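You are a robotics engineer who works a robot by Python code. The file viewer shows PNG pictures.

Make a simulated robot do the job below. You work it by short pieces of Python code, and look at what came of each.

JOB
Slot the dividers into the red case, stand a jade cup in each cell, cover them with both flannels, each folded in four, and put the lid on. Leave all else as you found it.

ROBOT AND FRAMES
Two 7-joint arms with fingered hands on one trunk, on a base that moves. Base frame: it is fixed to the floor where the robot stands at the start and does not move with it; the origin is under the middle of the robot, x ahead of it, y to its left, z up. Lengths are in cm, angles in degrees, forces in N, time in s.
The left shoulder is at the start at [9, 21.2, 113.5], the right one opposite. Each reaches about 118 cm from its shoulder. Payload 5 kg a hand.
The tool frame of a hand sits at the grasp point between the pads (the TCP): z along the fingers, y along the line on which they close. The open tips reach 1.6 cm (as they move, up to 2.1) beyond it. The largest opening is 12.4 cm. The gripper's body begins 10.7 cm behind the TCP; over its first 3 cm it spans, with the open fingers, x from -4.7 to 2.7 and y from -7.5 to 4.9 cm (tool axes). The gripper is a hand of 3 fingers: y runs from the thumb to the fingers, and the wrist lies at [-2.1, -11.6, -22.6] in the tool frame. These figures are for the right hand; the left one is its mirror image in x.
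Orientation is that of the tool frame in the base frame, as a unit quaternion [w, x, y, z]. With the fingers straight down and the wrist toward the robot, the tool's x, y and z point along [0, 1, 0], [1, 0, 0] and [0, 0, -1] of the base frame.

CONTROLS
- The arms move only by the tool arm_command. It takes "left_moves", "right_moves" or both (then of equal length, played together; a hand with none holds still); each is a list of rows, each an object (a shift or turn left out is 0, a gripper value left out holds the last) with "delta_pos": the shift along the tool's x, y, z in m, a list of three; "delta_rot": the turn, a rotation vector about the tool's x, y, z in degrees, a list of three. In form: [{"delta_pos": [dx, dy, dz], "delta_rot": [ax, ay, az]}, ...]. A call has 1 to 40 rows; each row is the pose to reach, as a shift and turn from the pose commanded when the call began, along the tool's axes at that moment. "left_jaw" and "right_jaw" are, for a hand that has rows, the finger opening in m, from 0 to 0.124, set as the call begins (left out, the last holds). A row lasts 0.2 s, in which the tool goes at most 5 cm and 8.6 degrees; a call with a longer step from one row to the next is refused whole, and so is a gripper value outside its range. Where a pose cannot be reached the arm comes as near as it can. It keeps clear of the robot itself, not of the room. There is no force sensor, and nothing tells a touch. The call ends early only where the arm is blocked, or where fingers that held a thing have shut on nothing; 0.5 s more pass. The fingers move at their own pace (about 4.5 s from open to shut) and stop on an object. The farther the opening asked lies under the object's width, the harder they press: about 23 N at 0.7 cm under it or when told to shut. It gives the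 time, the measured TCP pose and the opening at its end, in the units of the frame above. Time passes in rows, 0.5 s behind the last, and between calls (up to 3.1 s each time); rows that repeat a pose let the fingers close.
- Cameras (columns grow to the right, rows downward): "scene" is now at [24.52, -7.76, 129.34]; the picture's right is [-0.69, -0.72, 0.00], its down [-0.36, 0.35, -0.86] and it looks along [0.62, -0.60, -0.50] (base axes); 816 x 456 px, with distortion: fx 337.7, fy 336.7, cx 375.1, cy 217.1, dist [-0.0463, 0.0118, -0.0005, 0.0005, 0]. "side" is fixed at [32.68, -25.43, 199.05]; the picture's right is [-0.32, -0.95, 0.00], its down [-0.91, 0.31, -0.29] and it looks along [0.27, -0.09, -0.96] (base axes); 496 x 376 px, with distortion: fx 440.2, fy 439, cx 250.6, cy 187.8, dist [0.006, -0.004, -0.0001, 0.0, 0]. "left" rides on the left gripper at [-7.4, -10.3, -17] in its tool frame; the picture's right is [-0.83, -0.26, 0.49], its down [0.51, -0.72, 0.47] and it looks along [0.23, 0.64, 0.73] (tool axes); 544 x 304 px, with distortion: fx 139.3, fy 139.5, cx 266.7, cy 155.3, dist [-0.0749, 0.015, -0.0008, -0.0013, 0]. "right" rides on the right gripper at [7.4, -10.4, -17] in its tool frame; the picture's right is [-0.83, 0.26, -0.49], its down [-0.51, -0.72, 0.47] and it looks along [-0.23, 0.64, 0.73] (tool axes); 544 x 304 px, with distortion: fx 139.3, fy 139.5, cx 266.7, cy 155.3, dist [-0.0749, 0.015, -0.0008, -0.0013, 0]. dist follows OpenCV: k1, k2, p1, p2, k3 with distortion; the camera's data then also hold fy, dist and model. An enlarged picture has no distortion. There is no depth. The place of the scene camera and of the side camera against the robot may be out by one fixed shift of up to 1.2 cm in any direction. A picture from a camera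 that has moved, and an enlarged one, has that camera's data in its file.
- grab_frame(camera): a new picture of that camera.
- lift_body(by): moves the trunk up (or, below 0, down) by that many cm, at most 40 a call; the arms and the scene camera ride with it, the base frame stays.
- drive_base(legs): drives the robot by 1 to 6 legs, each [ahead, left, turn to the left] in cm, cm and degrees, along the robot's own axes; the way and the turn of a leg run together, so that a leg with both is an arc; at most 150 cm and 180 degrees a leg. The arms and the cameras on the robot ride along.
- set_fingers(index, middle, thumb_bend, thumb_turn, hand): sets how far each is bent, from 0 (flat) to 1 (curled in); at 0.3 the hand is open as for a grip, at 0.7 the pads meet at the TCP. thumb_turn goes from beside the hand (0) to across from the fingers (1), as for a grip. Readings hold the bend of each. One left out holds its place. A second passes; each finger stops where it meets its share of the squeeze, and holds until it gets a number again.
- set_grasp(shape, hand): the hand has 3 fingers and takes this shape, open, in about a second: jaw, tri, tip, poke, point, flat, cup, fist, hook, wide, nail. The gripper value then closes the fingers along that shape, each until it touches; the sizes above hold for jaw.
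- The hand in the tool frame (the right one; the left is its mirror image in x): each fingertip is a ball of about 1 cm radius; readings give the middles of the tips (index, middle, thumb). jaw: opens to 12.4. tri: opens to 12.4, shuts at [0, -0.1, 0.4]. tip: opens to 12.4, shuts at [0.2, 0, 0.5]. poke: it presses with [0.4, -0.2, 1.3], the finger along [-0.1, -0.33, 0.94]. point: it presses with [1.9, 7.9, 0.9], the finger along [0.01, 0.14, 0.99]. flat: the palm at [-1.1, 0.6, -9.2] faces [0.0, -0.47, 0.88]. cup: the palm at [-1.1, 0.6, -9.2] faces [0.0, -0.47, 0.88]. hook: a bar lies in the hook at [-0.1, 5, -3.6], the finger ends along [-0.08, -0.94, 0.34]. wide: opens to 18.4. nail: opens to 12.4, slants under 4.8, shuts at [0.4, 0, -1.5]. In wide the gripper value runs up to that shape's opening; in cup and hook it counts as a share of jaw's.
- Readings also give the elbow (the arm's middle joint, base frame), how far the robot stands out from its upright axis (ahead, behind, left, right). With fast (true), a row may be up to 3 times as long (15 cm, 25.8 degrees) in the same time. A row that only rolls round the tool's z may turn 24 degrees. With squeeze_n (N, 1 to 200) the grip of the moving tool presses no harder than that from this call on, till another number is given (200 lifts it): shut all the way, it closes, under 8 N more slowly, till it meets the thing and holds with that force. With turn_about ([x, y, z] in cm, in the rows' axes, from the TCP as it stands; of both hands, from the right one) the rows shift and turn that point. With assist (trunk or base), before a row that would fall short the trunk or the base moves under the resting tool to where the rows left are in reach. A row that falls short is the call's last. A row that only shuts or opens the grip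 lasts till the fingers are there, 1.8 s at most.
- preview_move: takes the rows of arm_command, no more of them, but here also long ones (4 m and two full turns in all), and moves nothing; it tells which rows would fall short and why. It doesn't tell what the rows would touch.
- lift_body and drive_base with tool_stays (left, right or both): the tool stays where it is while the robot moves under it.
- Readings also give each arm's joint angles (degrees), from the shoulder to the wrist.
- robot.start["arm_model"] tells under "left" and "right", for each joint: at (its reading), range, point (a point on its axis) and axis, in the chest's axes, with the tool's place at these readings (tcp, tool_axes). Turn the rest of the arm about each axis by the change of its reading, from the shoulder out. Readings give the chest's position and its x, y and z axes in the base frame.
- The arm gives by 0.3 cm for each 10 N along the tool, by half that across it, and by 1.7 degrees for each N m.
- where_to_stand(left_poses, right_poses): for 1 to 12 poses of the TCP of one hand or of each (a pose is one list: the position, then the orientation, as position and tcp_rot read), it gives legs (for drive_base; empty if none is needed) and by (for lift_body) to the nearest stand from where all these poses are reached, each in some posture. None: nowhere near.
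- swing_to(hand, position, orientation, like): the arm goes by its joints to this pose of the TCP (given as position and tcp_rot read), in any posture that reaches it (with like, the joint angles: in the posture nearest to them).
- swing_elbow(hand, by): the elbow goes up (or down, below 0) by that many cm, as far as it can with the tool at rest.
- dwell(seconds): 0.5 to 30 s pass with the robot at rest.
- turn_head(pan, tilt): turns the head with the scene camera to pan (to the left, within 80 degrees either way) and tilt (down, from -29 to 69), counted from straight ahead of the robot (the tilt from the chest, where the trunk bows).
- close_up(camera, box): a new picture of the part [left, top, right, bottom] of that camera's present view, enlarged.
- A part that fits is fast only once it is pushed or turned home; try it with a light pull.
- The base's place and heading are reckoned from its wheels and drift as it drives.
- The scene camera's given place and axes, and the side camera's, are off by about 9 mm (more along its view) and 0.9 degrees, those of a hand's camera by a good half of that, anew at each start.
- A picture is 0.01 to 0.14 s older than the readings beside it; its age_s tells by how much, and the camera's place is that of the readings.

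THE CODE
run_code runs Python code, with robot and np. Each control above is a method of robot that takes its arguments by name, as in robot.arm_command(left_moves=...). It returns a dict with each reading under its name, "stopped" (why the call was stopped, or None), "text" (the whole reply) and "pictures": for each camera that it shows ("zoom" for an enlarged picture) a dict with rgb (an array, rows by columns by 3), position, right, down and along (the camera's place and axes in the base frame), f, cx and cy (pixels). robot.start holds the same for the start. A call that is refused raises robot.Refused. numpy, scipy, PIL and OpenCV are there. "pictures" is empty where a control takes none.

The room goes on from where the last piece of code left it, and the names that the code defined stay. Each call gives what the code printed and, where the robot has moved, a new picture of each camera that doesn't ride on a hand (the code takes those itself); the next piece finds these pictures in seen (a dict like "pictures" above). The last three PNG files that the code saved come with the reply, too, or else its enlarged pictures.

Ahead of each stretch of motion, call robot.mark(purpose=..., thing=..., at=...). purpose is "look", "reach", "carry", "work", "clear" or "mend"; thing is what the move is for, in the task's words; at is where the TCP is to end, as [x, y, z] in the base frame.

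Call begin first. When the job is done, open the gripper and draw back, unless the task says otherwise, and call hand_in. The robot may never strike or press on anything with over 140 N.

Request:
begin()

```text
The code runs in /workdir/runs/start0.
t: 0.0
left_position: [59.8, -3.59, 135.07]
left_tcp_rot: [0.001, 0.705, 0.709, 0.001]
left_opening: 12.36
left_shape: jaw
left_bend: [0.3, 0.3, 0.3, 0.97]
left_fingertips: [[-0.89, 7.11, 0.4], [1.64, 7.11, 0.54], [-0.07, -7.24, 0.24]]
left_joint angles: [149.8, 22.6, -61.9, 102.6, 84.5, -115.4, 76.6]
left_elbow: [49.01, 36.61, 135.0]
right_position: [29.33, -41.06, 133.99]
right_tcp_rot: [0.005, 0.706, 0.708, -0.001]
right_opening: 12.38
right_shape: jaw
right_bend: [0.3, 0.3, 0.3, 0.97]
right_fingertips: [[0.9, 7.14, 0.45], [-1.54, 7.17, 0.49], [-0.03, -7.24, 0.23]]
right_joint angles: [93.5, 135.1, -7.6, 125.0, 135.1, -82.3, 18.9]
right_elbow: [-18.2, -55.3, 133.49]
trunk travel left (down, up): [-32.7, 23.7]
robot x, y, heading: [0.15, 0.01, 0.0]
stands out: [70.0, 29.0, 45.0, 65.0]
chest position: [7.32, -0.0, 114.63]
chest axes: [[0.8319, 0.0, -0.555], [0.0, 1.0, 0.0], [0.555, 0.0, 0.8319]]
head pan, tilt: [-44.0, 30.2]
at 0 s; pictures: scene, side
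```

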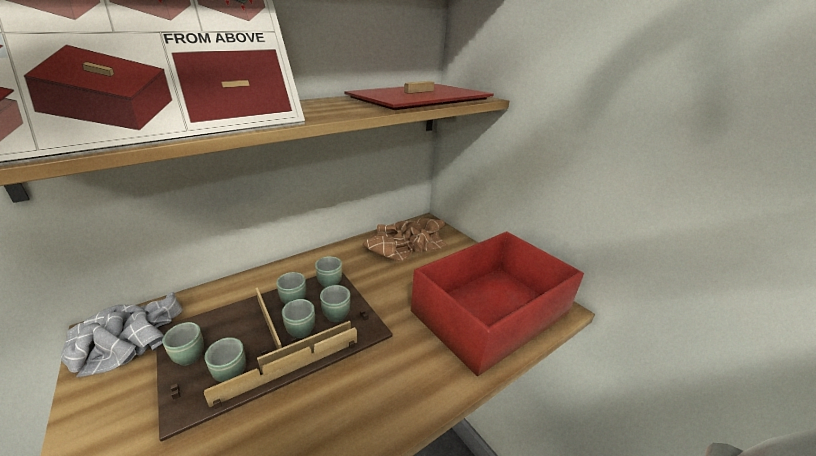

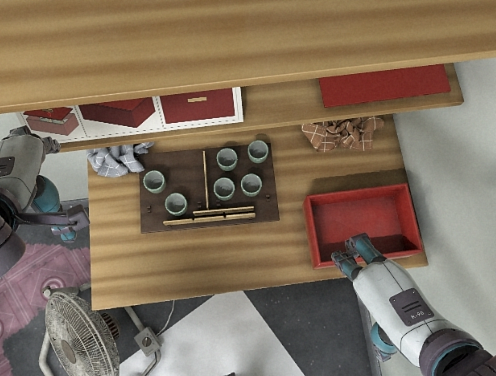

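```python
import json
print(robot.start.keys())
for k,v in robot.start.items():
    if k not in ('pictures','text'): print(k, v)
for c,p in robot.start['pictures'].items():
    print(c, {k:(v if k!='rgb' else v.shape) for k,v in p.items()})
r=robot.close_up(camera='scene', box=[140,230,410,450])
r=robot.close_up(camera='side', box=[125,125,295,245])
r=robot.close_up(camera='scene', box=[0,0,320,170])
```

```text
dict_keys(['stopped', 'text', 't', 'left_position', 'left_tcp_rot', 'left_opening', 'left_shape', 'left_bend', 'left_fingertips', 'left_joint angles', 'left_elbow', 'right_position', 'right_tcp_rot', 'right_opening', 'right_shape', 'right_bend', 'right_fingertips', 'right_joint angles', 'right_elbow', 'trunk travel left (down, up)', 'robot x, y, heading', 'stands out', 'chest position', 'chest axes', 'head pan, tilt', 'pictures', 'arm_model'])
stopped None
t 0.0
left_position [59.8, -3.59, 135.07]
left_tcp_rot [0.001, 0.705, 0.709, 0.001]
left_opening 12.36
left_shape jaw
left_bend [0.3, 0.3, 0.3, 0.97]
left_fingertips [[-0.89, 7.11, 0.4], [1.64, 7.11, 0.54], [-0.07, -7.24, 0.24]]
left_joint angles [149.8, 22.6, -61.9, 102.6, 84.5, -115.4, 76.6]
left_elbow [49.01, 36.61, 135.0]
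right_position [29.33, -41.06, 133.99]
right_tcp_rot [0.005, 0.706, 0.708, -0.001]
right_opening 12.38
right_shape jaw
right_bend [0.3, 0.3, 0.3, 0.97]
right_fingertips [[0.9, 7.14, 0.45], [-1.54, 7.17, 0.49], [-0.03, -7.24, 0.23]]
right_joint angles [93.5, 135.1, -7.6, 125.0, 135.1, -82.3, 18.9]
right_elbow [-18.2, -55.3, 133.49]
trunk travel left (down, up) [-32.7, 23.7]
robot x, y, heading [0.15, 0.01, 0.0]
stands out [70.0, 29.0, 45.0, 65.0]
chest position [7.32, -0.0, 114.63]
chest axes [[0.8319, 0.0, -0.555], [0.0, 1.0, 0.0], [0.555, 0.0, 0.8319]]
head pan, tilt [-44.0, 30.2]
arm_model {'left': {'at': [149.81, 22.55, -61.93, 102.61, 84.55, -115.4, 76.58], 'range': [[-66.0, 170.0], [-23.0, 147.0], [-147.0, 147.0], [2.0, 144.0], [-164.0, 164.0], [-115.0, 115.0], [-172.0, 172.0]], 'point': [[2.0, 12.79, 0.0], [2.0, 21.17, 0.0], [8.66, 26.68, 11.46], [23.37, 36.59, 40.09], [20.11, 24.88, 48.14], [10.14, -1.52, 58.41], [15.33, -1.5, 56.6]], 'axis': [[0.0, -1.0, 0.0], [-0.8644, 0.0, 0.5029], [-0.4644, -0.3835, -0.7983], [0.8535, -0.4345, -0.2877], [0.3322, 0.879, -0.3421], [-0.3186, -0.2368, -0.9178], [-0.9444, -0.0031, 0.3287]], 'slides': [False, False, False, False, False, False, False], 'tcp': [32.32, -3.59, 46.12], 'tool_axes': [[-0.0045, 1.0, -0.0035], [0.8309, 0.0057, 0.5564], [0.5565, -0.0004, -0.8309]]}, 'right': {'at': [93.45, 135.14, -7.57, 124.95, 135.06, -82.31, 18.9], 'range': [[-66.0, 170.0], [-23.0, 147.0], [-147.0, 147.0], [2.0, 144.0], [-164.0, 164.0], [-115.0, 115.0], [-172.0, 172.0]], 'point': [[2.0, -12.8, 0.0], [2.0, -21.17, 0.0], [-8.16, -31.3, -0.61], [-31.73, -55.26, 1.53], [-27.64, -52.89, 15.32], [-14.65, -43.06, 40.55], [-9.45, -43.08, 38.76]], 'axis': [[0.0, -1.0, 0.0], [0.0602, 0.0, -0.9982], [-0.7075, -0.7054, -0.0427], [-0.7059, 0.7026, 0.0893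], [0.4324, 0.3276, 0.8401], [0.1034, -0.9435, 0.3147], [0.9455, -0.0049, -0.3254]], 'slides': [False, False, False, False, False, False, False], 'tcp': [7.56, -41.08, 28.31], 'tool_axes': [[0.0021, 1.0, -0.0089], [0.829, 0.0032, 0.5593], [0.5593, -0.0086, -0.8289]]}}
scene {'position': array([ 24.52,  -7.76, 129.34]), 'right': array([-0.6944, -0.7196,  0.    ]), 'down': array([-0.3624,  0.3497, -0.8639]), 'along': array([ 0.6217, -0.5999, -0.5036]), 'f': 337.7, 'cx': 375.1, 'cy': 217.1, 'fy': 336.7, 'dist': array([-0.0463,  0.0118, -0.0005,  0.0005,  0.    ]), 'model': 'radial', 'age_s': 0.116, 'rgb': (456, 816, 3)}
right {'position': array([ 18.96, -33.67, 150.88]), 'right': array([ 0.2616, -0.8245,  0.5018]), 'down': array([-0.7183, -0.5135, -0.4694]), 'along': array([ 0.6448, -0.2376, -0.7265]), 'f': 139.3, 'cx': 266.7, 'cy': 155.3, 'fy': 139.5, 'dist': array([-0.0749,  0.015 , -0.0008, -0.0013,  0.    ]), 'model': 'radial', 'age_s': 0.094, 'rgb': (304, 544, 3)}
left {'position': array([ 49.53, -11.07, 152.09]), 'right': array([-0.2571, -0.8323, -0.4911]), 'down': array([-0.7237,  0.5026, -0.4728]), 'along': array([ 0.6404,  0.2339, -0.7316]), 'f': 139.3, 'cx': 266.7, 'cy': 155.3, 'fy': 139.5, 'dist': array([-0.0749,  0.015 , -0.0008, -0.0013,  0.    ]), 'model': 'radial', 'age_s': 0.118, 'rgb': (304, 544, 3)}
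side {'position': array([ 32.68, -25.43, 199.05]), 'right': array([-0.3241, -0.946 ,  0.    ]), 'down': array([-0.9061,  0.3105, -0.2872]), 'along': array([ 0.2717, -0.0931, -0.9579]), 'f': 440.2, 'cx': 250.6, 'cy': 187.8, 'fy': 439.0, 'dist': array([ 0.006 , -0.004 , -0.0001,  0.    ,  0.    ]), 'model': 'radial', 'age_s': 0.116, 'rgb': (376, 496, 3)}
at 0 s; pictures: 002_zoom.png, 003_zoom.png, 004_zoom.png
```

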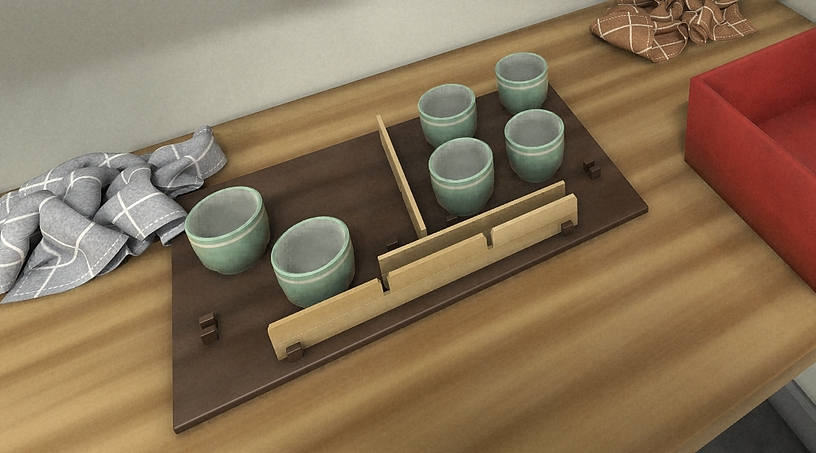

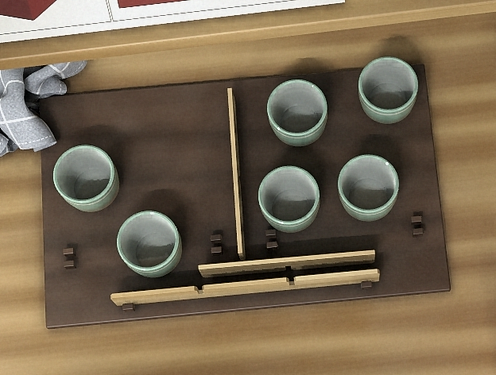

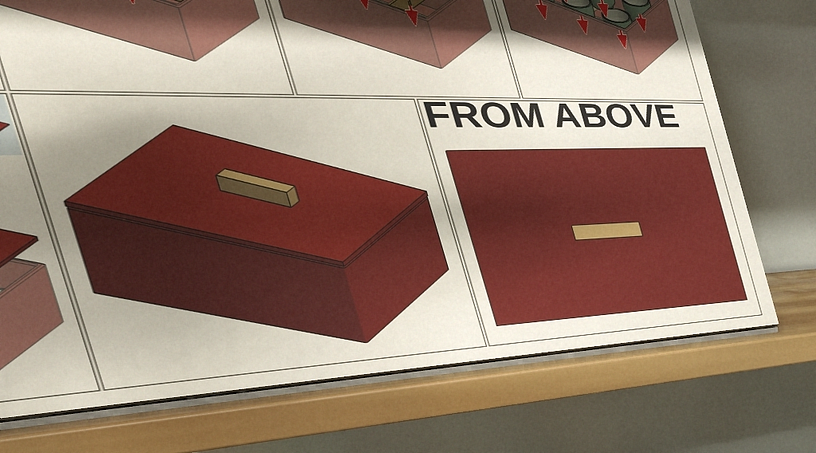

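```python
from PIL import Image
import cv2
def save(p,name,scale=1):
    im=Image.fromarray(p['rgb'].astype(np.uint8))
    if scale!=1: im=im.resize((int(im.width*scale),int(im.height*scale)),Image.LANCZOS)
    im.save(name)
S0=robot.start['pictures']
save(S0['left'],'l0.png',2); save(S0['right'],'r0.png',2)
robot.mark(purpose='look',thing='instruction board',at=[59.8,-3.6,135.1])
r=robot.turn_head(pan=-14,tilt=-3)
print(r['text'])
```

```text
t: 1.4
left_position: [59.8, -3.59, 135.07]
left_tcp_rot: [0.001, 0.705, 0.709, 0.001]
left_opening: 12.36
left_shape: jaw
left_bend: [0.3, 0.3, 0.3, 0.97]
left_fingertips: [[-0.89, 7.11, 0.4], [1.64, 7.11, 0.54], [-0.07, -7.24, 0.24]]
left_joint angles: [149.8, 22.6, -61.9, 102.6, 84.5, -115.4, 76.6]
left_elbow: [49.01, 36.61, 135.0]
right_position: [29.32, -41.05, 133.99]
right_tcp_rot: [0.005, 0.706, 0.708, -0.001]
right_opening: 12.38
right_shape: jaw
right_bend: [0.3, 0.3, 0.3, 0.97]
right_fingertips: [[0.9, 7.14, 0.45], [-1.54, 7.17, 0.49], [-0.03, -7.24, 0.23]]
right_joint angles: [93.5, 135.1, -7.6, 125.0, 135.1, -82.3, 18.9]
right_elbow: [-18.2, -55.3, 133.49]
trunk travel left (down, up): [-32.7, 23.7]
robot x, y, heading: [0.15, 0.01, 0.0]
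stands out: [70.0, 29.0, 45.0, 65.0]
chest position: [7.32, -0.0, 114.63]
chest axes: [[0.8319, 0.0, -0.555], [0.0, 1.0, 0.0], [0.555, 0.0, 0.8319]]
head pan, tilt: [-14.0, -3.0]
at 1 s; pictures: scene, side, l0.png, r0.png
```

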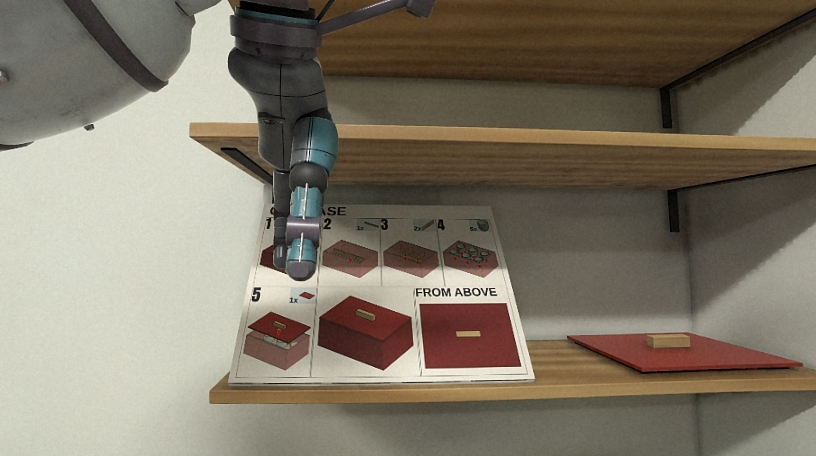

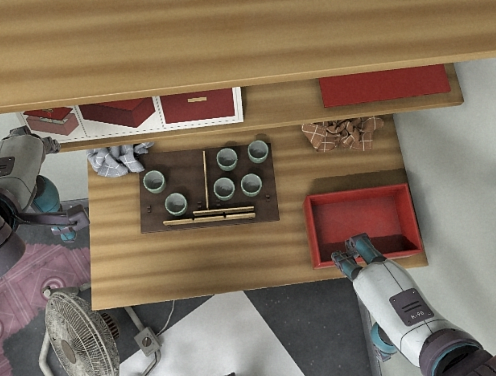

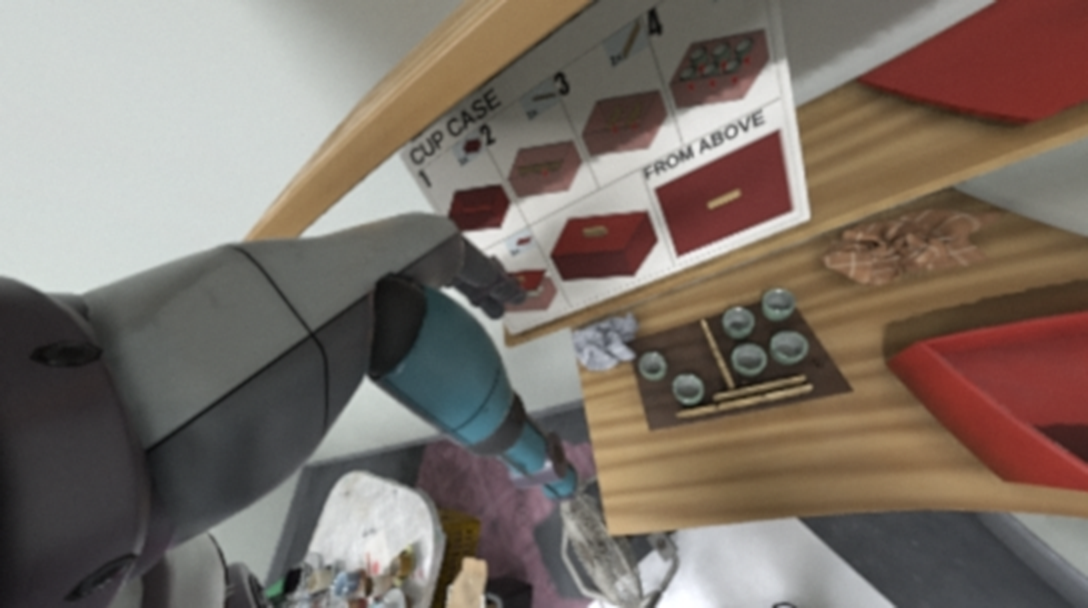

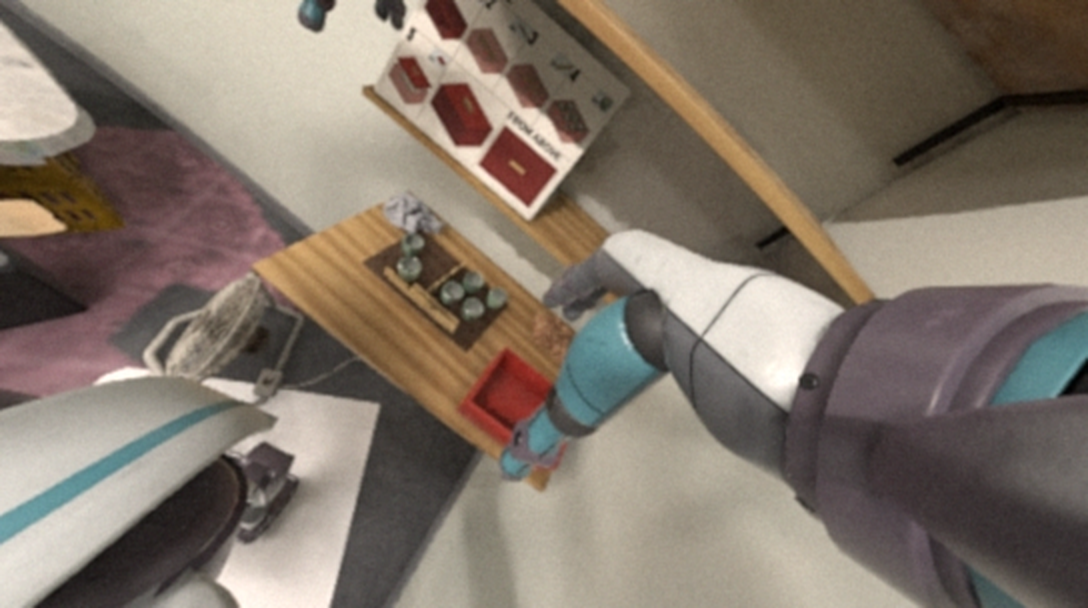

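```python
S1=dict(seen)
print({k:v for k,v in S1['scene'].items() if k!='rgb'})
z1=robot.close_up(camera='scene', box=[310,205,450,290])
z2=robot.close_up(camera='scene', box=[380,205,520,290])
z3=robot.close_up(camera='scene', box=[225,280,425,390])
```

```text
{'position': array([ 27.47,  -2.74, 136.06]), 'right': array([-0.2416, -0.9704,  0.    ]), 'down': array([ 0.0505, -0.0126, -0.9986]), 'along': array([ 0.9691, -0.2412,  0.0521]), 'f': 337.7, 'cx': 375.1, 'cy': 217.1, 'fy': 336.7, 'dist': array([-0.0463,  0.0118, -0.0005,  0.0005,  0.    ]), 'model': 'radial', 'age_s': 0.107}
at 1 s; pictures: 007_zoom.png, 008_zoom.png, 009_zoom.png
```

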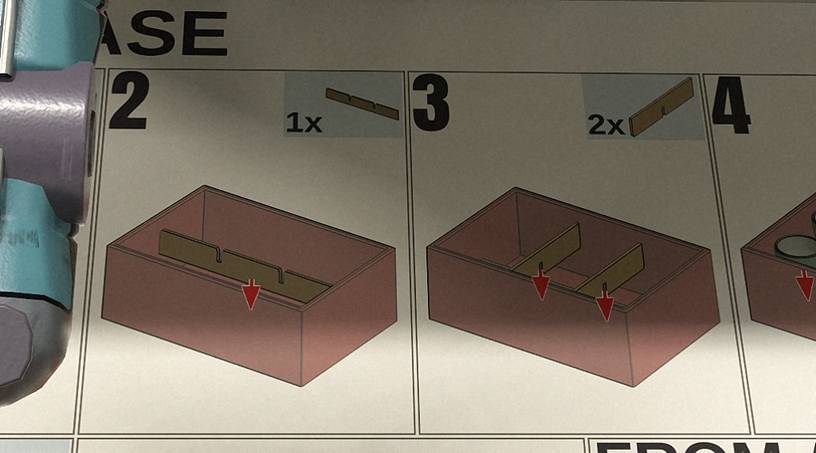

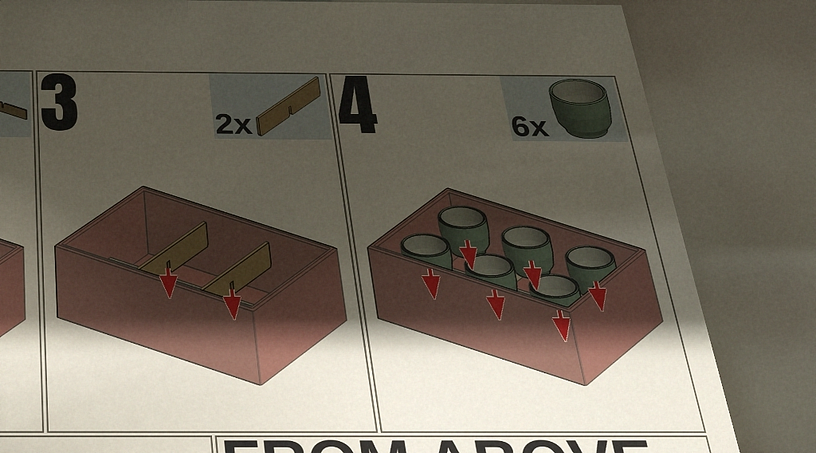

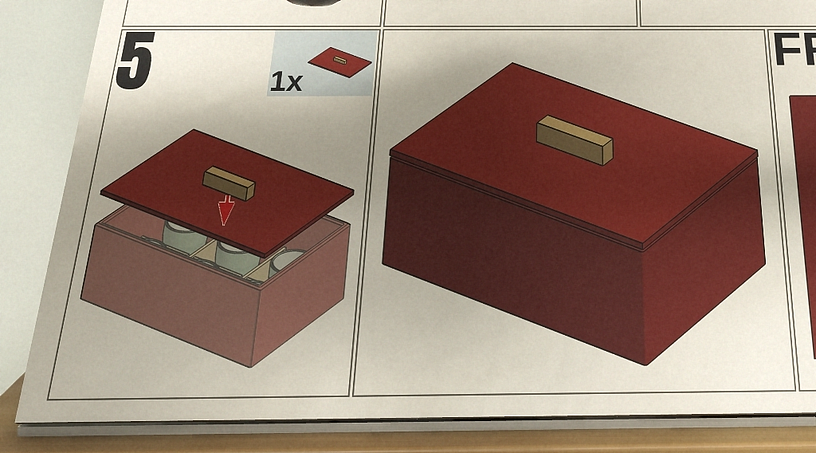

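```python
zl=robot.close_up(camera='scene', box=[555,300,815,400])['pictures']['zoom']
robot.mark(purpose='look',thing='dividers and red case',at=[59.8,-3.6,135.1])
r=robot.turn_head(pan=-38,tilt=42)
def ray(p,u,v):
    fx=p['f']; fy=p.get('fy',fx)
    x=(u-p['cx'])/fx; y=(v-p['cy'])/fy
    d=p.get('dist',None)
    if d is not None:
        K=np.array([[fx,0,p['cx']],[0,fy,p['cy']],[0,0,1.]])
        q=cv2.undistortPointsIter(np.array([[[u,v]]],float),K,np.array(d,float),None,None,(3,100,1e-10))[0,0]
        x,y=q
    w=np.array(p['along'])+x*np.array(p['right'])+y*np.array(p['down'])
    return np.array(p['position'],float), w/np.linalg.norm(w)
def onz(p,u,v,z):
    o,w=ray(p,u,v); return o+w*(z-o[2])/w[2]
def proj(p,X):
    X=np.atleast_2d(np.array(X,float))-np.array(p['position'])
    x=X@np.array(p['right']); y=X@np.array(p['down']); z=X@np.array(p['along'])
    x=x/z;y=y/z
    d=p.get('dist',None)
    if d is not None:
        k1,k2,p1,p2,k3=d; r2=x*x+y*y; c=1+k1*r2+k2*r2*r2+k3*r2**3
        x,y=x*c+2*p1*x*y+p2*(r2+2*x*x), y*c+p1*(r2+2*y*y)+2*p2*x*y
    return np.squeeze(np.stack([p['cx']+p['f']*x,p['cy']+p.get('fy',p['f'])*y],1))
def tri(*obs):
    A=np.zeros((3,3));b=np.zeros(3);R=[]
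    for p,u,v in obs:
        o,w=ray(p,u,v);M=np.eye(3)-np.outer(w,w);A+=M;b+=M@o;R.append((o,M))
    X=np.linalg.solve(A,b)
    return X,[round(float(np.linalg.norm(M@(X-o))),2) for o,M in R]
np.set_printoptions(precision=2,suppress=True)
print({k:v for k,v in zl.items() if k!='rgb'})
```

```text
{'position': array([ 27.47,  -2.74, 136.06]), 'right': array([-0.24, -0.97,  0.  ]), 'down': array([ 0.05, -0.01, -1.  ]), 'along': array([ 0.97, -0.24,  0.05]), 'f': 993.2, 'cx': -536.7, 'cy': -180.8, 'age_s': 0.107}
at 3 s; pictures: scene, side, 010_zoom.png
```

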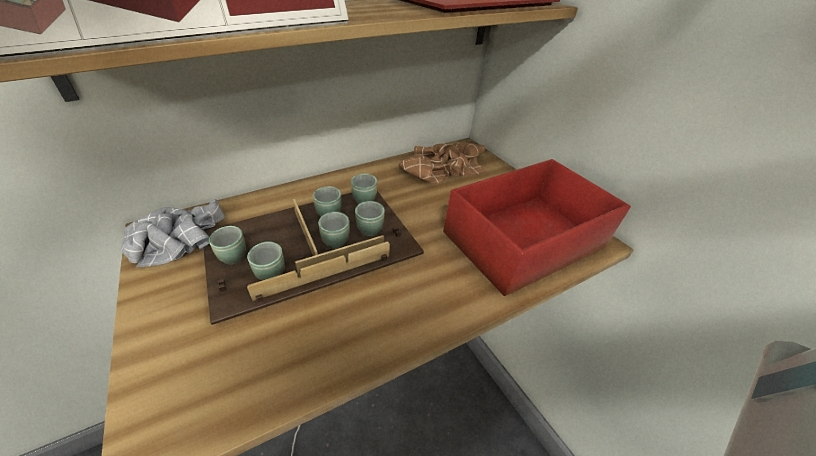

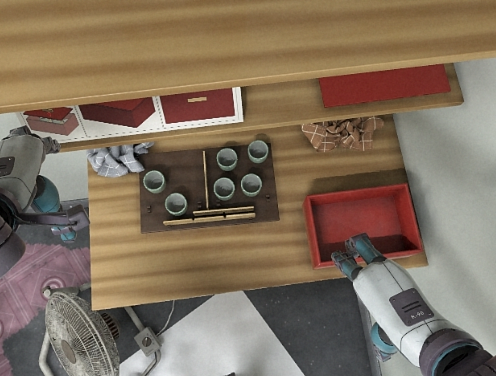

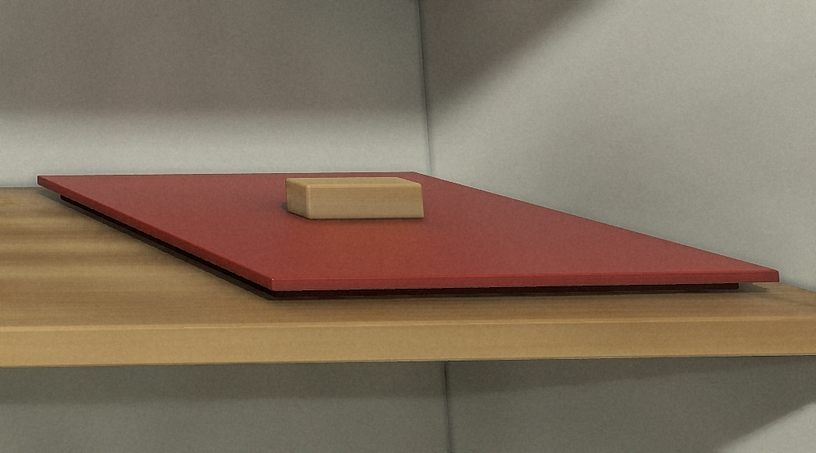

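```python
S2=dict(seen)
def zoom(cam,box):
    return robot.close_up(camera=cam, box=box)['pictures']['zoom']
za=zoom('scene',[195,160,435,330])
zb=zoom('side',[130,130,290,245])
zc=zoom('scene',[425,145,645,305])
for z in (za,zb,zc): print({k:(v if k!='rgb' else v.shape) for k,v in z.items()})
```

```text
{'position': array([ 24.52,  -6.27, 127.13]), 'right': array([-0.61, -0.79,  0.  ]), 'down': array([-0.53,  0.41, -0.74]), 'along': array([ 0.59, -0.46, -0.67]), 'f': 881.7, 'cx': 568.6, 'cy': 151.4, 'age_s': 0.094, 'rgb': (453, 816, 3)}
{'position': array([ 32.68, -25.43, 199.05]), 'right': array([-0.32, -0.95,  0.  ]), 'down': array([-0.91,  0.31, -0.29]), 'along': array([ 0.27, -0.09, -0.96]), 'f': 1365.4, 'cx': 373.7, 'cy': 188.5, 'age_s': 0.094, 'rgb': (375, 496, 3)}
{'position': array([ 24.52,  -6.27, 127.13]), 'right': array([-0.61, -0.79,  0.  ]), 'down': array([-0.53,  0.41, -0.74]), 'along': array([ 0.59, -0.46, -0.67]), 'f': 927.3, 'cx': -41.5, 'cy': 203.4, 'age_s': 0.094, 'rgb': (453, 816, 3)}
at 3 s; pictures: 013_zoom.png, 014_zoom.png, 015_zoom.png
```

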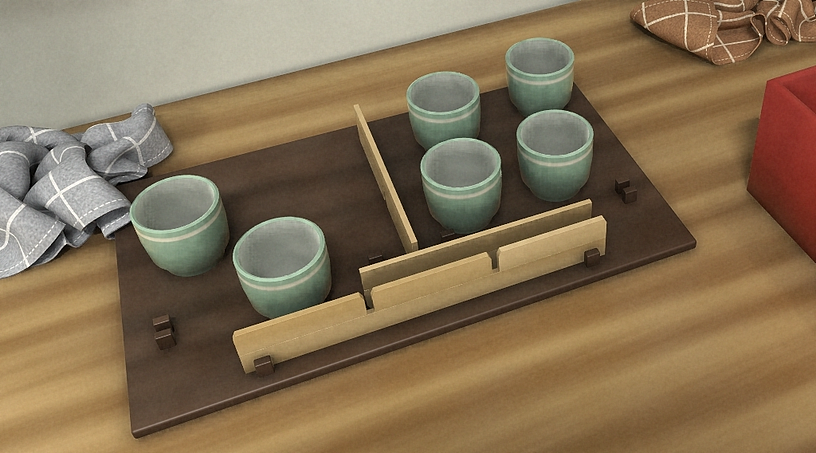

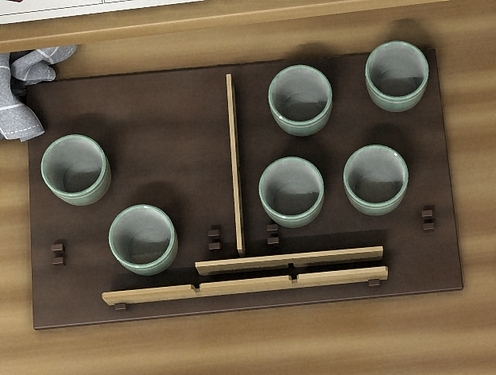

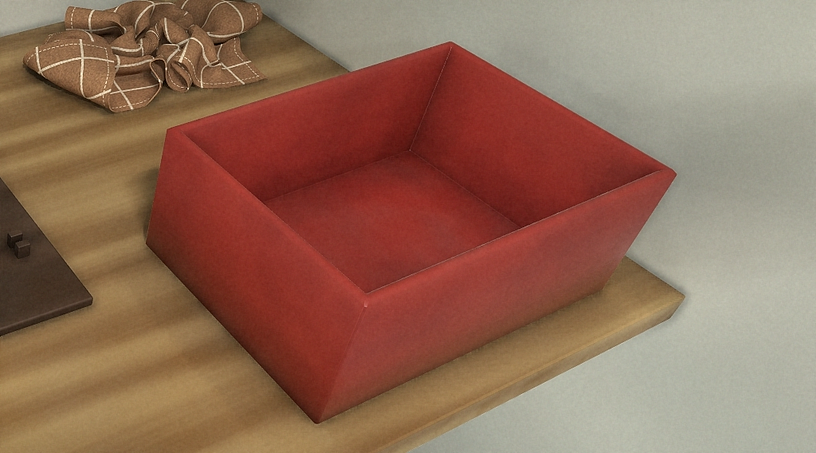

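```python
zd=zoom('scene',[240,228,400,312])
ze=zoom('side',[178,185,262,240])
zf=zoom('scene',[255,190,385,268])
```

```text
at 3 s; pictures: 016_zoom.png, 017_zoom.png, 018_zoom.png
```

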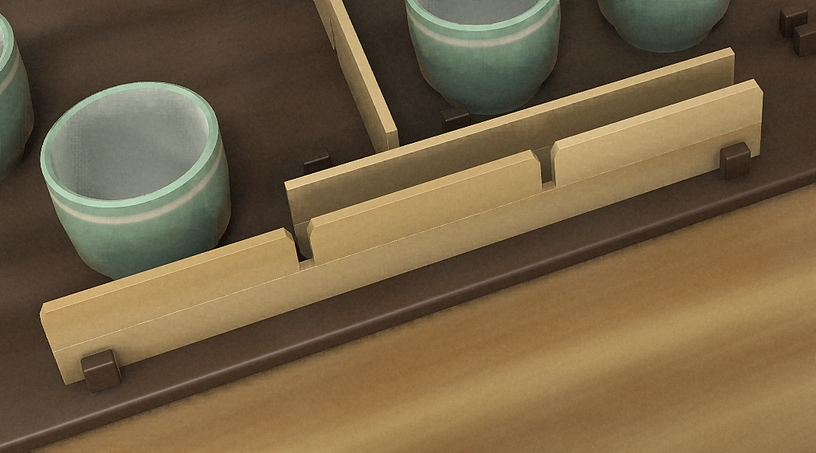

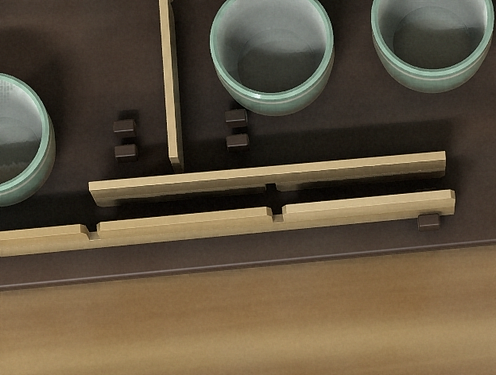

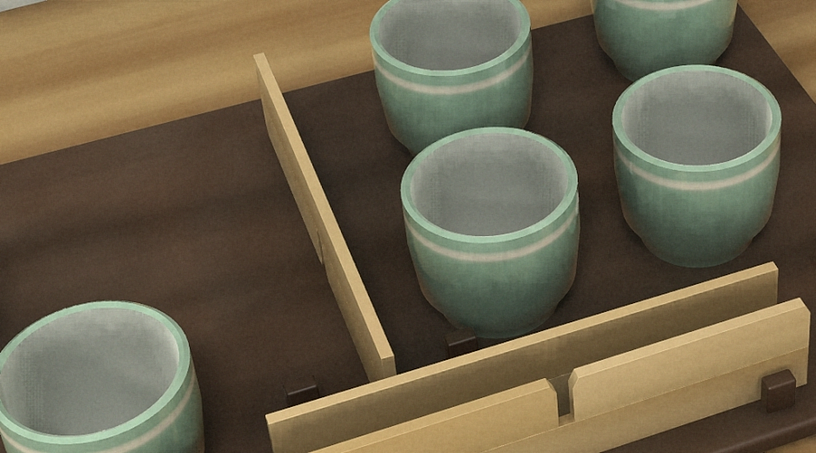

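```python
zg=zoom('side',[290,170,440,280])
zh=zoom('side',[290,50,480,160])
pts={'tray NL':((133,433),(34,327)),'tray NR':((695,241),(463,288)),'tray FR':((575,83),(435,47)),
'c1':((176,205),(74,165)),'c2':((280,250),(141,236)),'c3':((461,163),(291,187)),'c4':((555,133),(376,175)),'c5':((443,93),(300,95)),'c6':((540,57),(396,70)),
'longL':((235,335),(103,295)),'longR':((603,218),(387,268)),'s1L':((361,270),(196,264)),'s1R':((590,202),(383,248)),'s2N':((414,244),(240,250)),'s2F':((357,105),(229,75))}
for k,(a,b) in pts.items():
    X,e=tri((za,*a),(zb,*b)); print(k,X,e)
```

```text
tray NL [65.46 -3.1  75.34] [0.55, 0.55]
tray NR [ 55.51 -42.38  75.76] [0.49, 0.49]
tray FR [ 79.34 -48.67  73.9 ] [0.91, 0.91]
c1 [ 76.95 -11.67  81.66] [0.32, 0.32]
c2 [ 68.69 -15.67  81.32] [0.17, 0.17]
c3 [ 68.47 -29.97  81.52] [0.14, 0.14]
c4 [ 66.96 -37.65  81.52] [0.27, 0.27]
c5 [ 76.6  -33.45  81.55] [0.12, 0.12]
c6 [ 75.91 -42.74  81.52] [0.33, 0.33]
longL [ 65.09 -10.7   79.71] [0.3, 0.3]
longR [ 58.91 -35.95  79.59] [0.29, 0.29]
s1L [ 65.04 -19.58  79.75] [0.08, 0.08]
s1R [ 60.77 -36.21  79.63] [0.29, 0.29]
s2N [ 65.   -23.74  79.64] [0.03, 0.03]
s2F [ 81.26 -27.81  80.08] [0.0, 0.0]
at 3 s; pictures: 019_zoom.png, 020_zoom.png
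```

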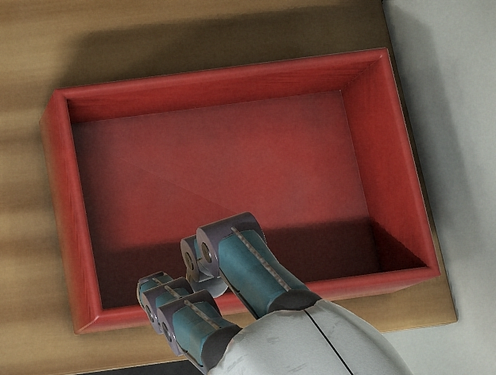

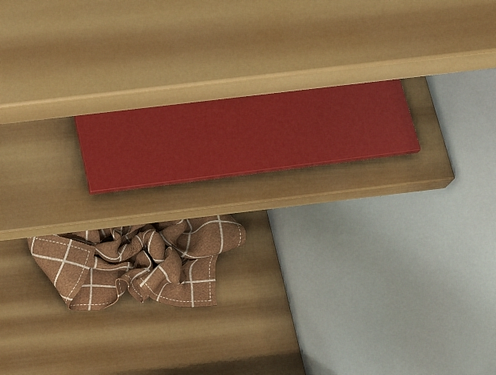

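```python
pts={'case top FL':((167,129),(55,90)),'case top FR':((452,42),(387,47)),'case top NR':((677,172),(440,274)),'case top NL':((365,305),(98,317)),
'case bot NL':((318,422),(77,333)),'case bot FL':((146,243),(41,122)),'in floor FR':((411,150),(341,91)),'table NR':((684,295),(456,319))}
for k,(a,b) in pts.items():
    X,e=tri((zc,*a),(zg,*b)); print(k,X,e)
# lid
for k,(a,b) in {'lid NL':((272,279),(90,190)),'lid NR':((779,270),(420,149))}.items():
    print(k,tri((zl,*a),(zh,*b)))
sc=S2['scene'];sd=S2['side']
print('table FL', onz(sc,124,223,75), onz(sd,88,160,75))
print('table NL', onz(sd,92,309,75))
print('table NR', onz(sc,632,250,75), onz(sd,428,266,75))
print('table FR', onz(sc,470,138,75))
s1=S1['scene']
print('shelf1 R front top',tri((S0['scene'],509,100),(sd,463,101)), tri((sc,577,7),(sd,463,101)))
print('shelf1 L front top', tri((s1,209,392),(S0['left'],253,168)))
print('shelf2 L front top', ray(s1,190,124))
```

```text
case top FL [ 57.19 -49.91  86.96] [0.51, 0.51]
case top FR [ 51.48 -76.58  86.84] [0.91, 0.91]
case top NR [ 33.28 -72.26  87.65] [1.01, 1.01]
case top NL [ 39.05 -46.54  86.92] [0.75, 0.75]
case bot NL [ 38.95 -46.53  75.62] [0.9, 0.9]
case bot FL [ 57.44 -50.25  75.23] [0.55, 0.55]
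in floor FR [ 50.9  -75.78  76.5 ] [0.93, 0.93]
table NR [ 29.34 -76.62  76.35] [1.26, 1.26]
lid NL (array([ 67.77, -54.29, 115.63]), [0.6, 0.6])
lid NR (array([ 62.44, -80.88, 115.59]), [0.65, 0.65])
table FL [104.16   5.32  75.  ] [91.9   5.78 75.  ]
table NL [49.24 14.4  75.  ]
table NR [ 28.28 -78.33  75.  ] [ 30.22 -76.91  75.  ]
table FR [ 81.07 -88.1   75.  ]
shelf1 R front top (array([ 59.93, -82.87, 114.47]), [0.41, 0.41]) (array([ 59.72, -82.66, 114.83]), [0.51, 0.51])
shelf1 L front top (array([ 82.32,   8.89, 112.47]), [0.2, 0.2])
shelf2 L front top (array([ 27.47,  -2.74, 136.06]), array([0.92, 0.26, 0.28]))
at 3 s; pictures: none, as the robot has not moved
```

```python
import time
zi=zoom('scene',[110,185,240,280])
zj=zoom('scene',[390,125,510,195])
zk=zoom('side',[310,215,496,376])
print([m for m in dir(robot) if not m.startswith('_')])
```

```text
['Refused', 'start']
at 3 s; pictures: 021_zoom.png, 022_zoom.png, 023_zoom.png
```

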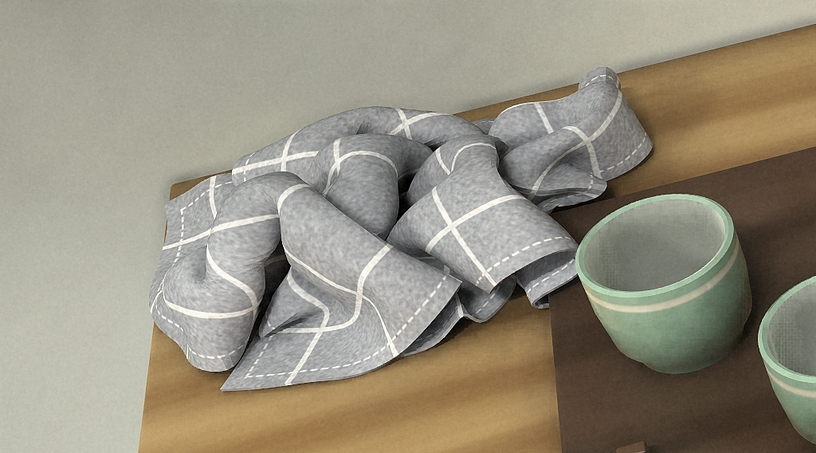

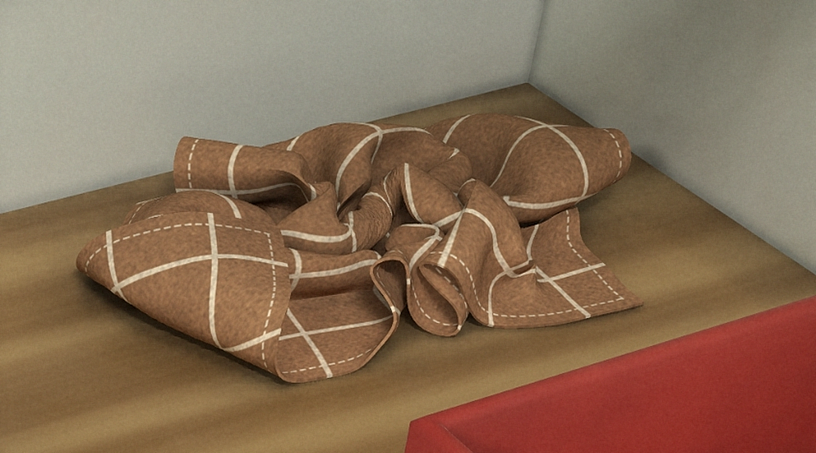

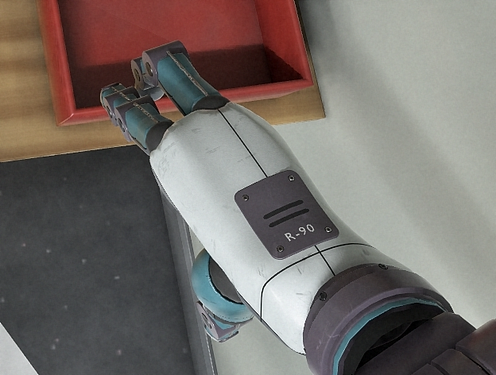

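```python
from scipy.spatial.transform import Rotation as Rot, Slerp
from scipy.optimize import least_squares
def q2R(q): return Rot.from_quat([q[1],q[2],q[3],q[0]]).as_matrix()
def R2q(R):
    x,y,z,w=Rot.from_matrix(R).as_quat(); return [float(w),float(x),float(y),float(z)]
def Rz(a): return Rot.from_euler('z',a,degrees=True).as_matrix()
def Rx(a): return Rot.from_euler('x',a,degrees=True).as_matrix()
def Ry(a): return Rot.from_euler('y',a,degrees=True).as_matrix()
RD=np.array([[0,1,0],[1,0,0],[0,0,-1.]]).T
TH=-12.0
RT=Rz(TH)
def B(u,v=None,z=None):
    if v is None: return RT@np.array(u,float)
    return RT@np.array([u,v,z],float)
def T(X): return (RT.T@np.array(X,float).T).T
def ori(yaw=0,pitch=0,roll=0):
    # yaw relative to table; pitch>0 tips fingers away from wrist (toward tool +y)
    return Rz(TH+yaw)@RD@Rx(-pitch)@Ry(roll)
AM=robot.start['arm_model']
def fk(h,q,st):
    m=AM[h]; R=np.eye(3); t=np.zeros(3); P=[]
    for i in range(7):
        a=np.array(m['axis'][i]);a=a/np.linalg.norm(a); p=np.array(m['point'][i])
        P.append(R@p+t)
        Ri=Rot.from_rotvec(a*np.radians(q[i]-m['at'][i])).as_matrix()
        t=R@(p-Ri@p)+t; R=R@Ri
    C=np.array(st['chest axes']).T; c=np.array(st['chest position'])
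    return C@(R@np.array(m['tcp'])+t)+c, C@R@np.array(m['tool_axes']).T, np.array([C@p+c for p in P])
last=r if 'left_position' in r else robot.start
for h in ('left','right'):
    p,R,P=fk(h,last[h+'_joint angles'],last); print(h,p,last[h+'_position']); print(P); print(R)
def rows_for(p0,R0,poses):
    out=[]
    for p,R in poses:
        out.append({'delta_pos':[float(x) for x in R0.T@(np.array(p)-p0)/100],'delta_rot':[float(x) for x in Rot.from_matrix(R0.T@R).as_rotvec(degrees=True)]})
    return out
CMD={h:(np.array(last[h+'_position']),q2R(last[h+'_tcp_rot'])) for h in ('left','right')}
pv=robot.preview_move(right_moves=rows_for(*CMD['right'],[(np.array([50,-30,105.]),ori()),(np.array([64,-16,80.]),ori()),(np.array([50,-40,100.]),ori()),(np.array([47,-53,80.]),ori())]))
print(pv)
```

```text
left [ 59.84  -3.54 135.09] [59.8, -3.59, 135.07]
[[  8.98  12.79 113.52]
 [  8.98  21.17 113.52]
 [ 20.88  26.69 119.35]
 [ 49.    36.63 135.  ]
 [ 50.77  24.93 143.52]
 [ 48.19  -1.46 157.62]
 [ 51.51  -1.44 153.23]]
[[-0.01  1.    0.  ]
 [ 1.    0.01 -0.  ]
 [-0.    0.   -1.  ]]
right [ 29.31 -41.05 133.95] [29.32, -41.06, 133.99]
[[  8.98 -12.8  113.52]
 [  8.98 -21.17 113.52]
 [  0.19 -31.31 118.64]
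 [-18.22 -55.28 133.48]
 [ -7.17 -52.91 142.68]
 [ 17.63 -43.06 156.46]
 [ 20.97 -43.07 152.08]]
[[-0.    1.    0.01]
 [ 1.    0.   -0.01]
 [-0.01  0.01 -1.  ]]
{'stopped': None, 'text': 'right hand would fall short: row 1, 2, 3 (row 1: joint 4 at its end (1 is at the shoulder); short by 13.6 cm and 4.0 degrees; another posture of the arm reaches the last pose; with assist the robot looks for a place from which the rows are in reach)\nright fingertips at the last pose, as now bent (base frame): [[54.1, -53.6, 79.6], [53.7, -56.1, 79.5], [39.9, -51.5, 79.8]]', 'right hand would fall short': 'row 1, 2, 3 (row 1: joint 4 at its end (1 is at the shoulder); short by 13.6 cm and 4.0 degrees; another posture of the arm reaches the last pose; with assist the robot looks for a place from which the rows are in reach)', 'right fingertips at the last pose, as now bent (base frame)': [[54.1, -53.6, 79.6], [53.7, -56.1, 79.5], [39.9, -51.5, 79.8]], 'pictures': {}}
at 3 s; pictures: scene, side
```

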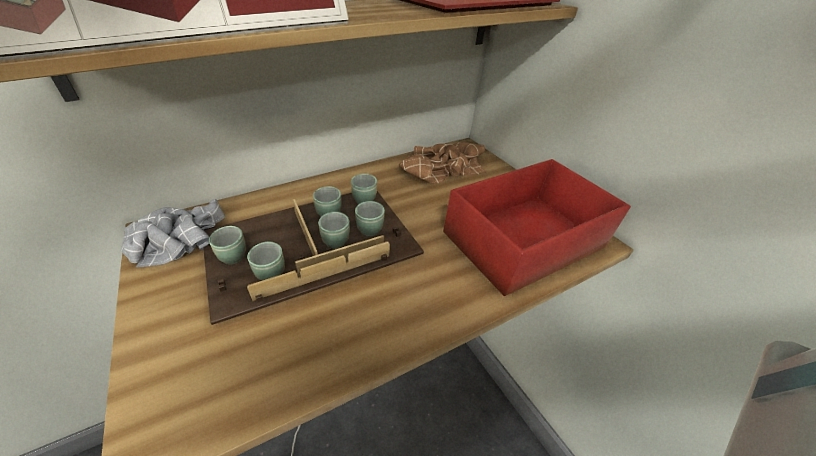

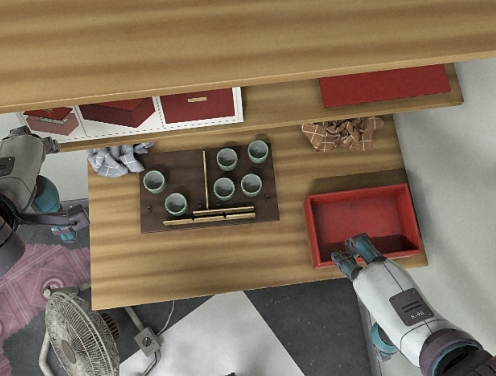

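```python
def ik(h,p,R,q0,st,elbow=None,w=0.02):
    rng=np.array(AM[h]['range'])
    q0=np.clip(np.array(q0,float),rng[:,0]+1e-3,rng[:,1]-1e-3)
    def f(q):
        pp,RR,P=fk(h,q,st)
        e=[pp-p,Rot.from_matrix(R.T@RR).as_rotvec()*30]
        if elbow is not None: e.append(w*(P[3]-elbow))
        else: e.append(0.002*(q-q0))
        return np.concatenate(e)
    s=least_squares(f,q0,bounds=(rng[:,0],rng[:,1]))
    pp,RR,P=fk(h,s.x,st)
    return s.x,np.linalg.norm(pp-p),np.degrees(np.linalg.norm(Rot.from_matrix(R.T@RR).as_rotvec())),P
def sols(h,p,R,st,n=25,seed=0):
    rg=np.random.default_rng(seed); rng=np.array(AM[h]['range']); out=[]
    for i in range(n):
        q0=rng[:,0]+(rng[:,1]-rng[:,0])*(0.15+0.7*rg.random(7))
        q,e,a,P=ik(h,p,R,q0,st)
        if e<0.1 and a<0.5:
            out.append((min((q-rng[:,0]).min(),(rng[:,1]-q).min()),q,T(P[3])))
    return sorted(out,key=lambda x:-x[0])
t0=time.time()
for name,p,R in [('long pick',B(65.5,-3,78.5),ori()),('case',B(57,-44,79),ori()),('caseR-90',B(57,-55,79),ori(-90)),('caseL+90',B(57,-46,79),ori(90)),('fold',B(48,-20,76),ori())]:
    print(name)
    for m,q,e in sols('right',p,R,last,12)[:4]: print('  ',round(m),q.round(0),e.round(0))
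print(time.time()-t0)
print(robot.where_to_stand(right_poses=[list(map(float,p))+R2q(R) for p,R in [(B(65.5,-3,78.5),ori()),(B(57,-44,79),ori()),(B(57,-44,98),ori()),(B(57,-55,79),ori(-90)),(B(48,-20,76),ori()),(B(48,-20,110),ori()),(B(87,-52,117),ori())]]))
```

```text
long pick
   13 [  98.   54.  -79.  131. -145.   90.  -94.] [ 48. -49. 101.]
   13 [ 111.   55.  -94.  131. -142.   85.  -87.] [ 50. -49. 106.]
   13 [  82.   51.  -61.  131. -149.   96. -103.] [ 45. -48.  93.]
   13 [109.  55. -92. 131.  37. -86.  92.] [ 50. -49. 106.]
case
   12 [  69.  113.  -69.  132. -140.   31. -110.] [ 15. -65. 127.]
   12 [  74.  113.  -72.  132. -138.   33. -113.] [ 14. -65. 126.]
   12 [ 132.   -5.  113.  132.  -47.  -86. -123.] [ 60.  -8. 119.]
   12 [ 85. 112. -80. 132.  45. -36.  61.] [ 12. -66. 123.]
caseR-90
   20 [  78.  100.  -66.  124. -124.   93.  -47.] [ 21. -66. 118.]
   20 [  49.  105.  -42.  124. -120.   86.  -42.] [ 23. -65. 124.]
   20 [ 79. 100. -67. 124.  56. -93. 133.] [ 21. -66. 118.]
   20 [ 52. 104. -45. 124.  59. -87. 137.] [ 23. -65. 123.]
caseL+90
   38 [ 66. 103. -58. 106. -43.  59.  85.] [ 20. -66. 121.]
   36 [-15.  72.  45. 106. -66.  79. 101.] [ 16. -66. 104.]
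   26 [ 20. 121. -35. 106.  -8.  48.  57.] [ 30. -58. 135.]
   22 [  7.  62.  35. 106. -76.  93. 106.] [ 16. -63.  94.]
fold
6.746744155883789
{'stopped': None, 'text': 'legs: [[-7.5, -22.5, 0.0]]\nby: 0.0', 'legs': [[-7.5, -22.5, 0.0]], 'by': 0.0, 'pictures': {}}
at 3 s; pictures: scene, side
```

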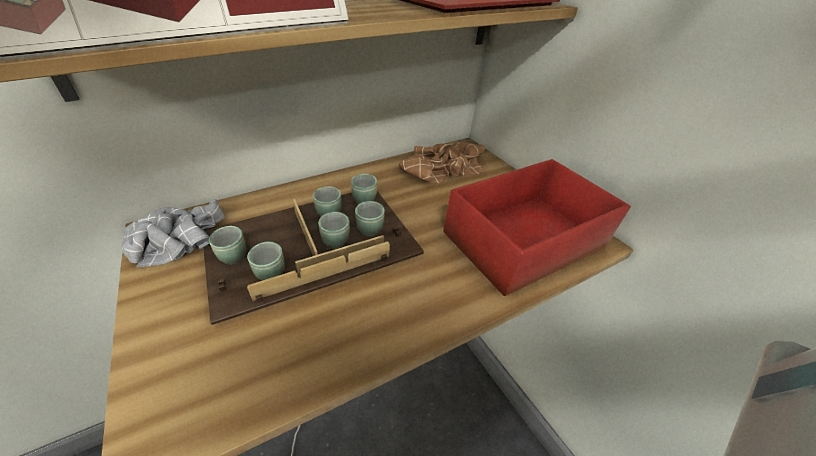

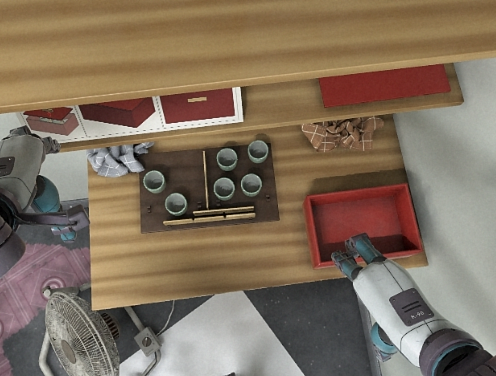

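```python
def lineplane(pa,a1,a2,pb,b):
    o,w1=ray(pa,*a1);_,w2=ray(pa,*a2);n=np.cross(w1,w2)
    o2,w=ray(pb,*b); return o2+w*((o-o2)@n)/(w@n)
for b in [(190,124),(500,131),(810,139)]: print('shelf2 top edge',T(lineplane(sd,(0,107),(496,47),s1,b)))
for b in [(190,137),(500,143),(810,152)]: print('shelf2 low edge',T(lineplane(sd,(0,113),(496,53),s1,b)))
print('fan base',[T(onz(sd,*p,0)) for p in [(148,340),(158,355),(125,305),(130,376),(110,370)]])
print('fan head',tri((sd,80,340),(S0['left'],298,275)),tri((sd,80,340),(S0['right'],108,163)))
print('wall foot',[T(onz(sc,*p,0)) for p in [(466,345),(545,455)]], [T(onz(sd,*p,0)) for p in [(358,295),(378,374)]])
z=zoom('side',[0,200,260,376])
save(S0['right'],'r0.png',2)
```

```text
shelf2 top edge [ 66.29  23.3  148.95]
shelf2 top edge [ 67.02 -13.53 148.67]
shelf2 top edge [ 67.7  -56.09 148.64]
shelf2 low edge [ 66.33  23.27 147.41]
shelf2 low edge [ 67.02 -13.49 147.18]
shelf2 low edge [ 67.8  -56.12 146.91]
fan base [array([34.19, 26.45,  0.  ]), array([27.66, 22.57,  0.  ]), array([49.91, 35.64,  0.  ]), array([20.84, 34.67,  0.  ]), array([24.19, 42.9 ,  0.  ])]
fan head (array([43.72, 24.92, 58.82]), [0.11, 0.11]) (array([47.45, 42.33, 10.93]), [0.07, 0.07])
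wall foot [array([ 67.57, -61.83,   0.  ]), array([ 25.5 , -61.62,   0.  ])] [array([ 41.85, -66.19,   0.  ]), array([  9.14, -68.35,   0.  ])]
at 3 s; pictures: r0.png
```

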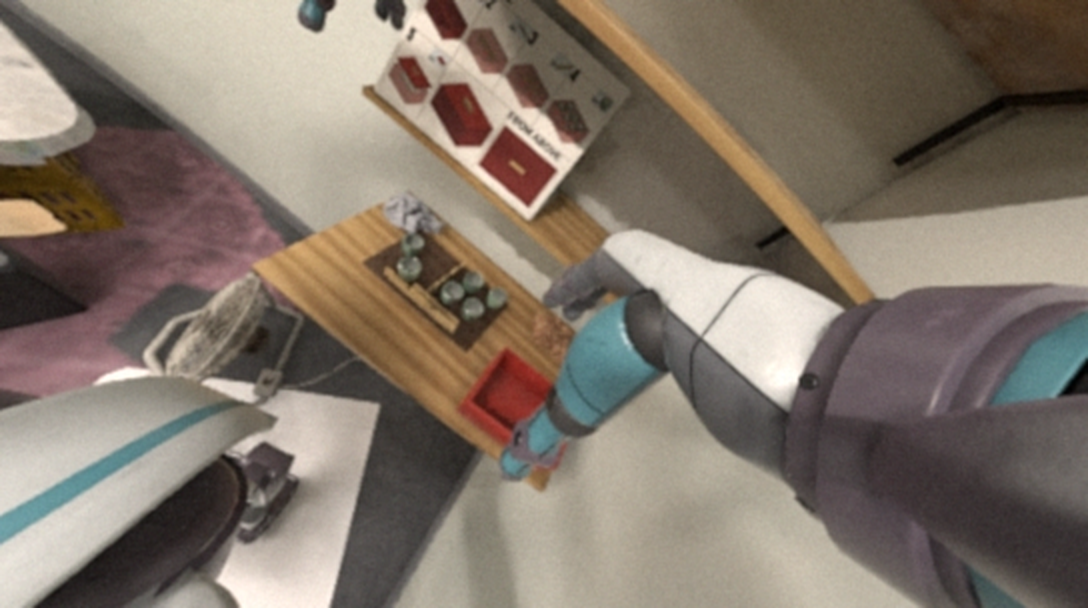

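```python
z=zoom('side',[0,200,260,376])
z2_=zoom('left',[120,190,420,304])
```

```text
at 3 s; pictures: 029_zoom.png, 030_zoom.png
```

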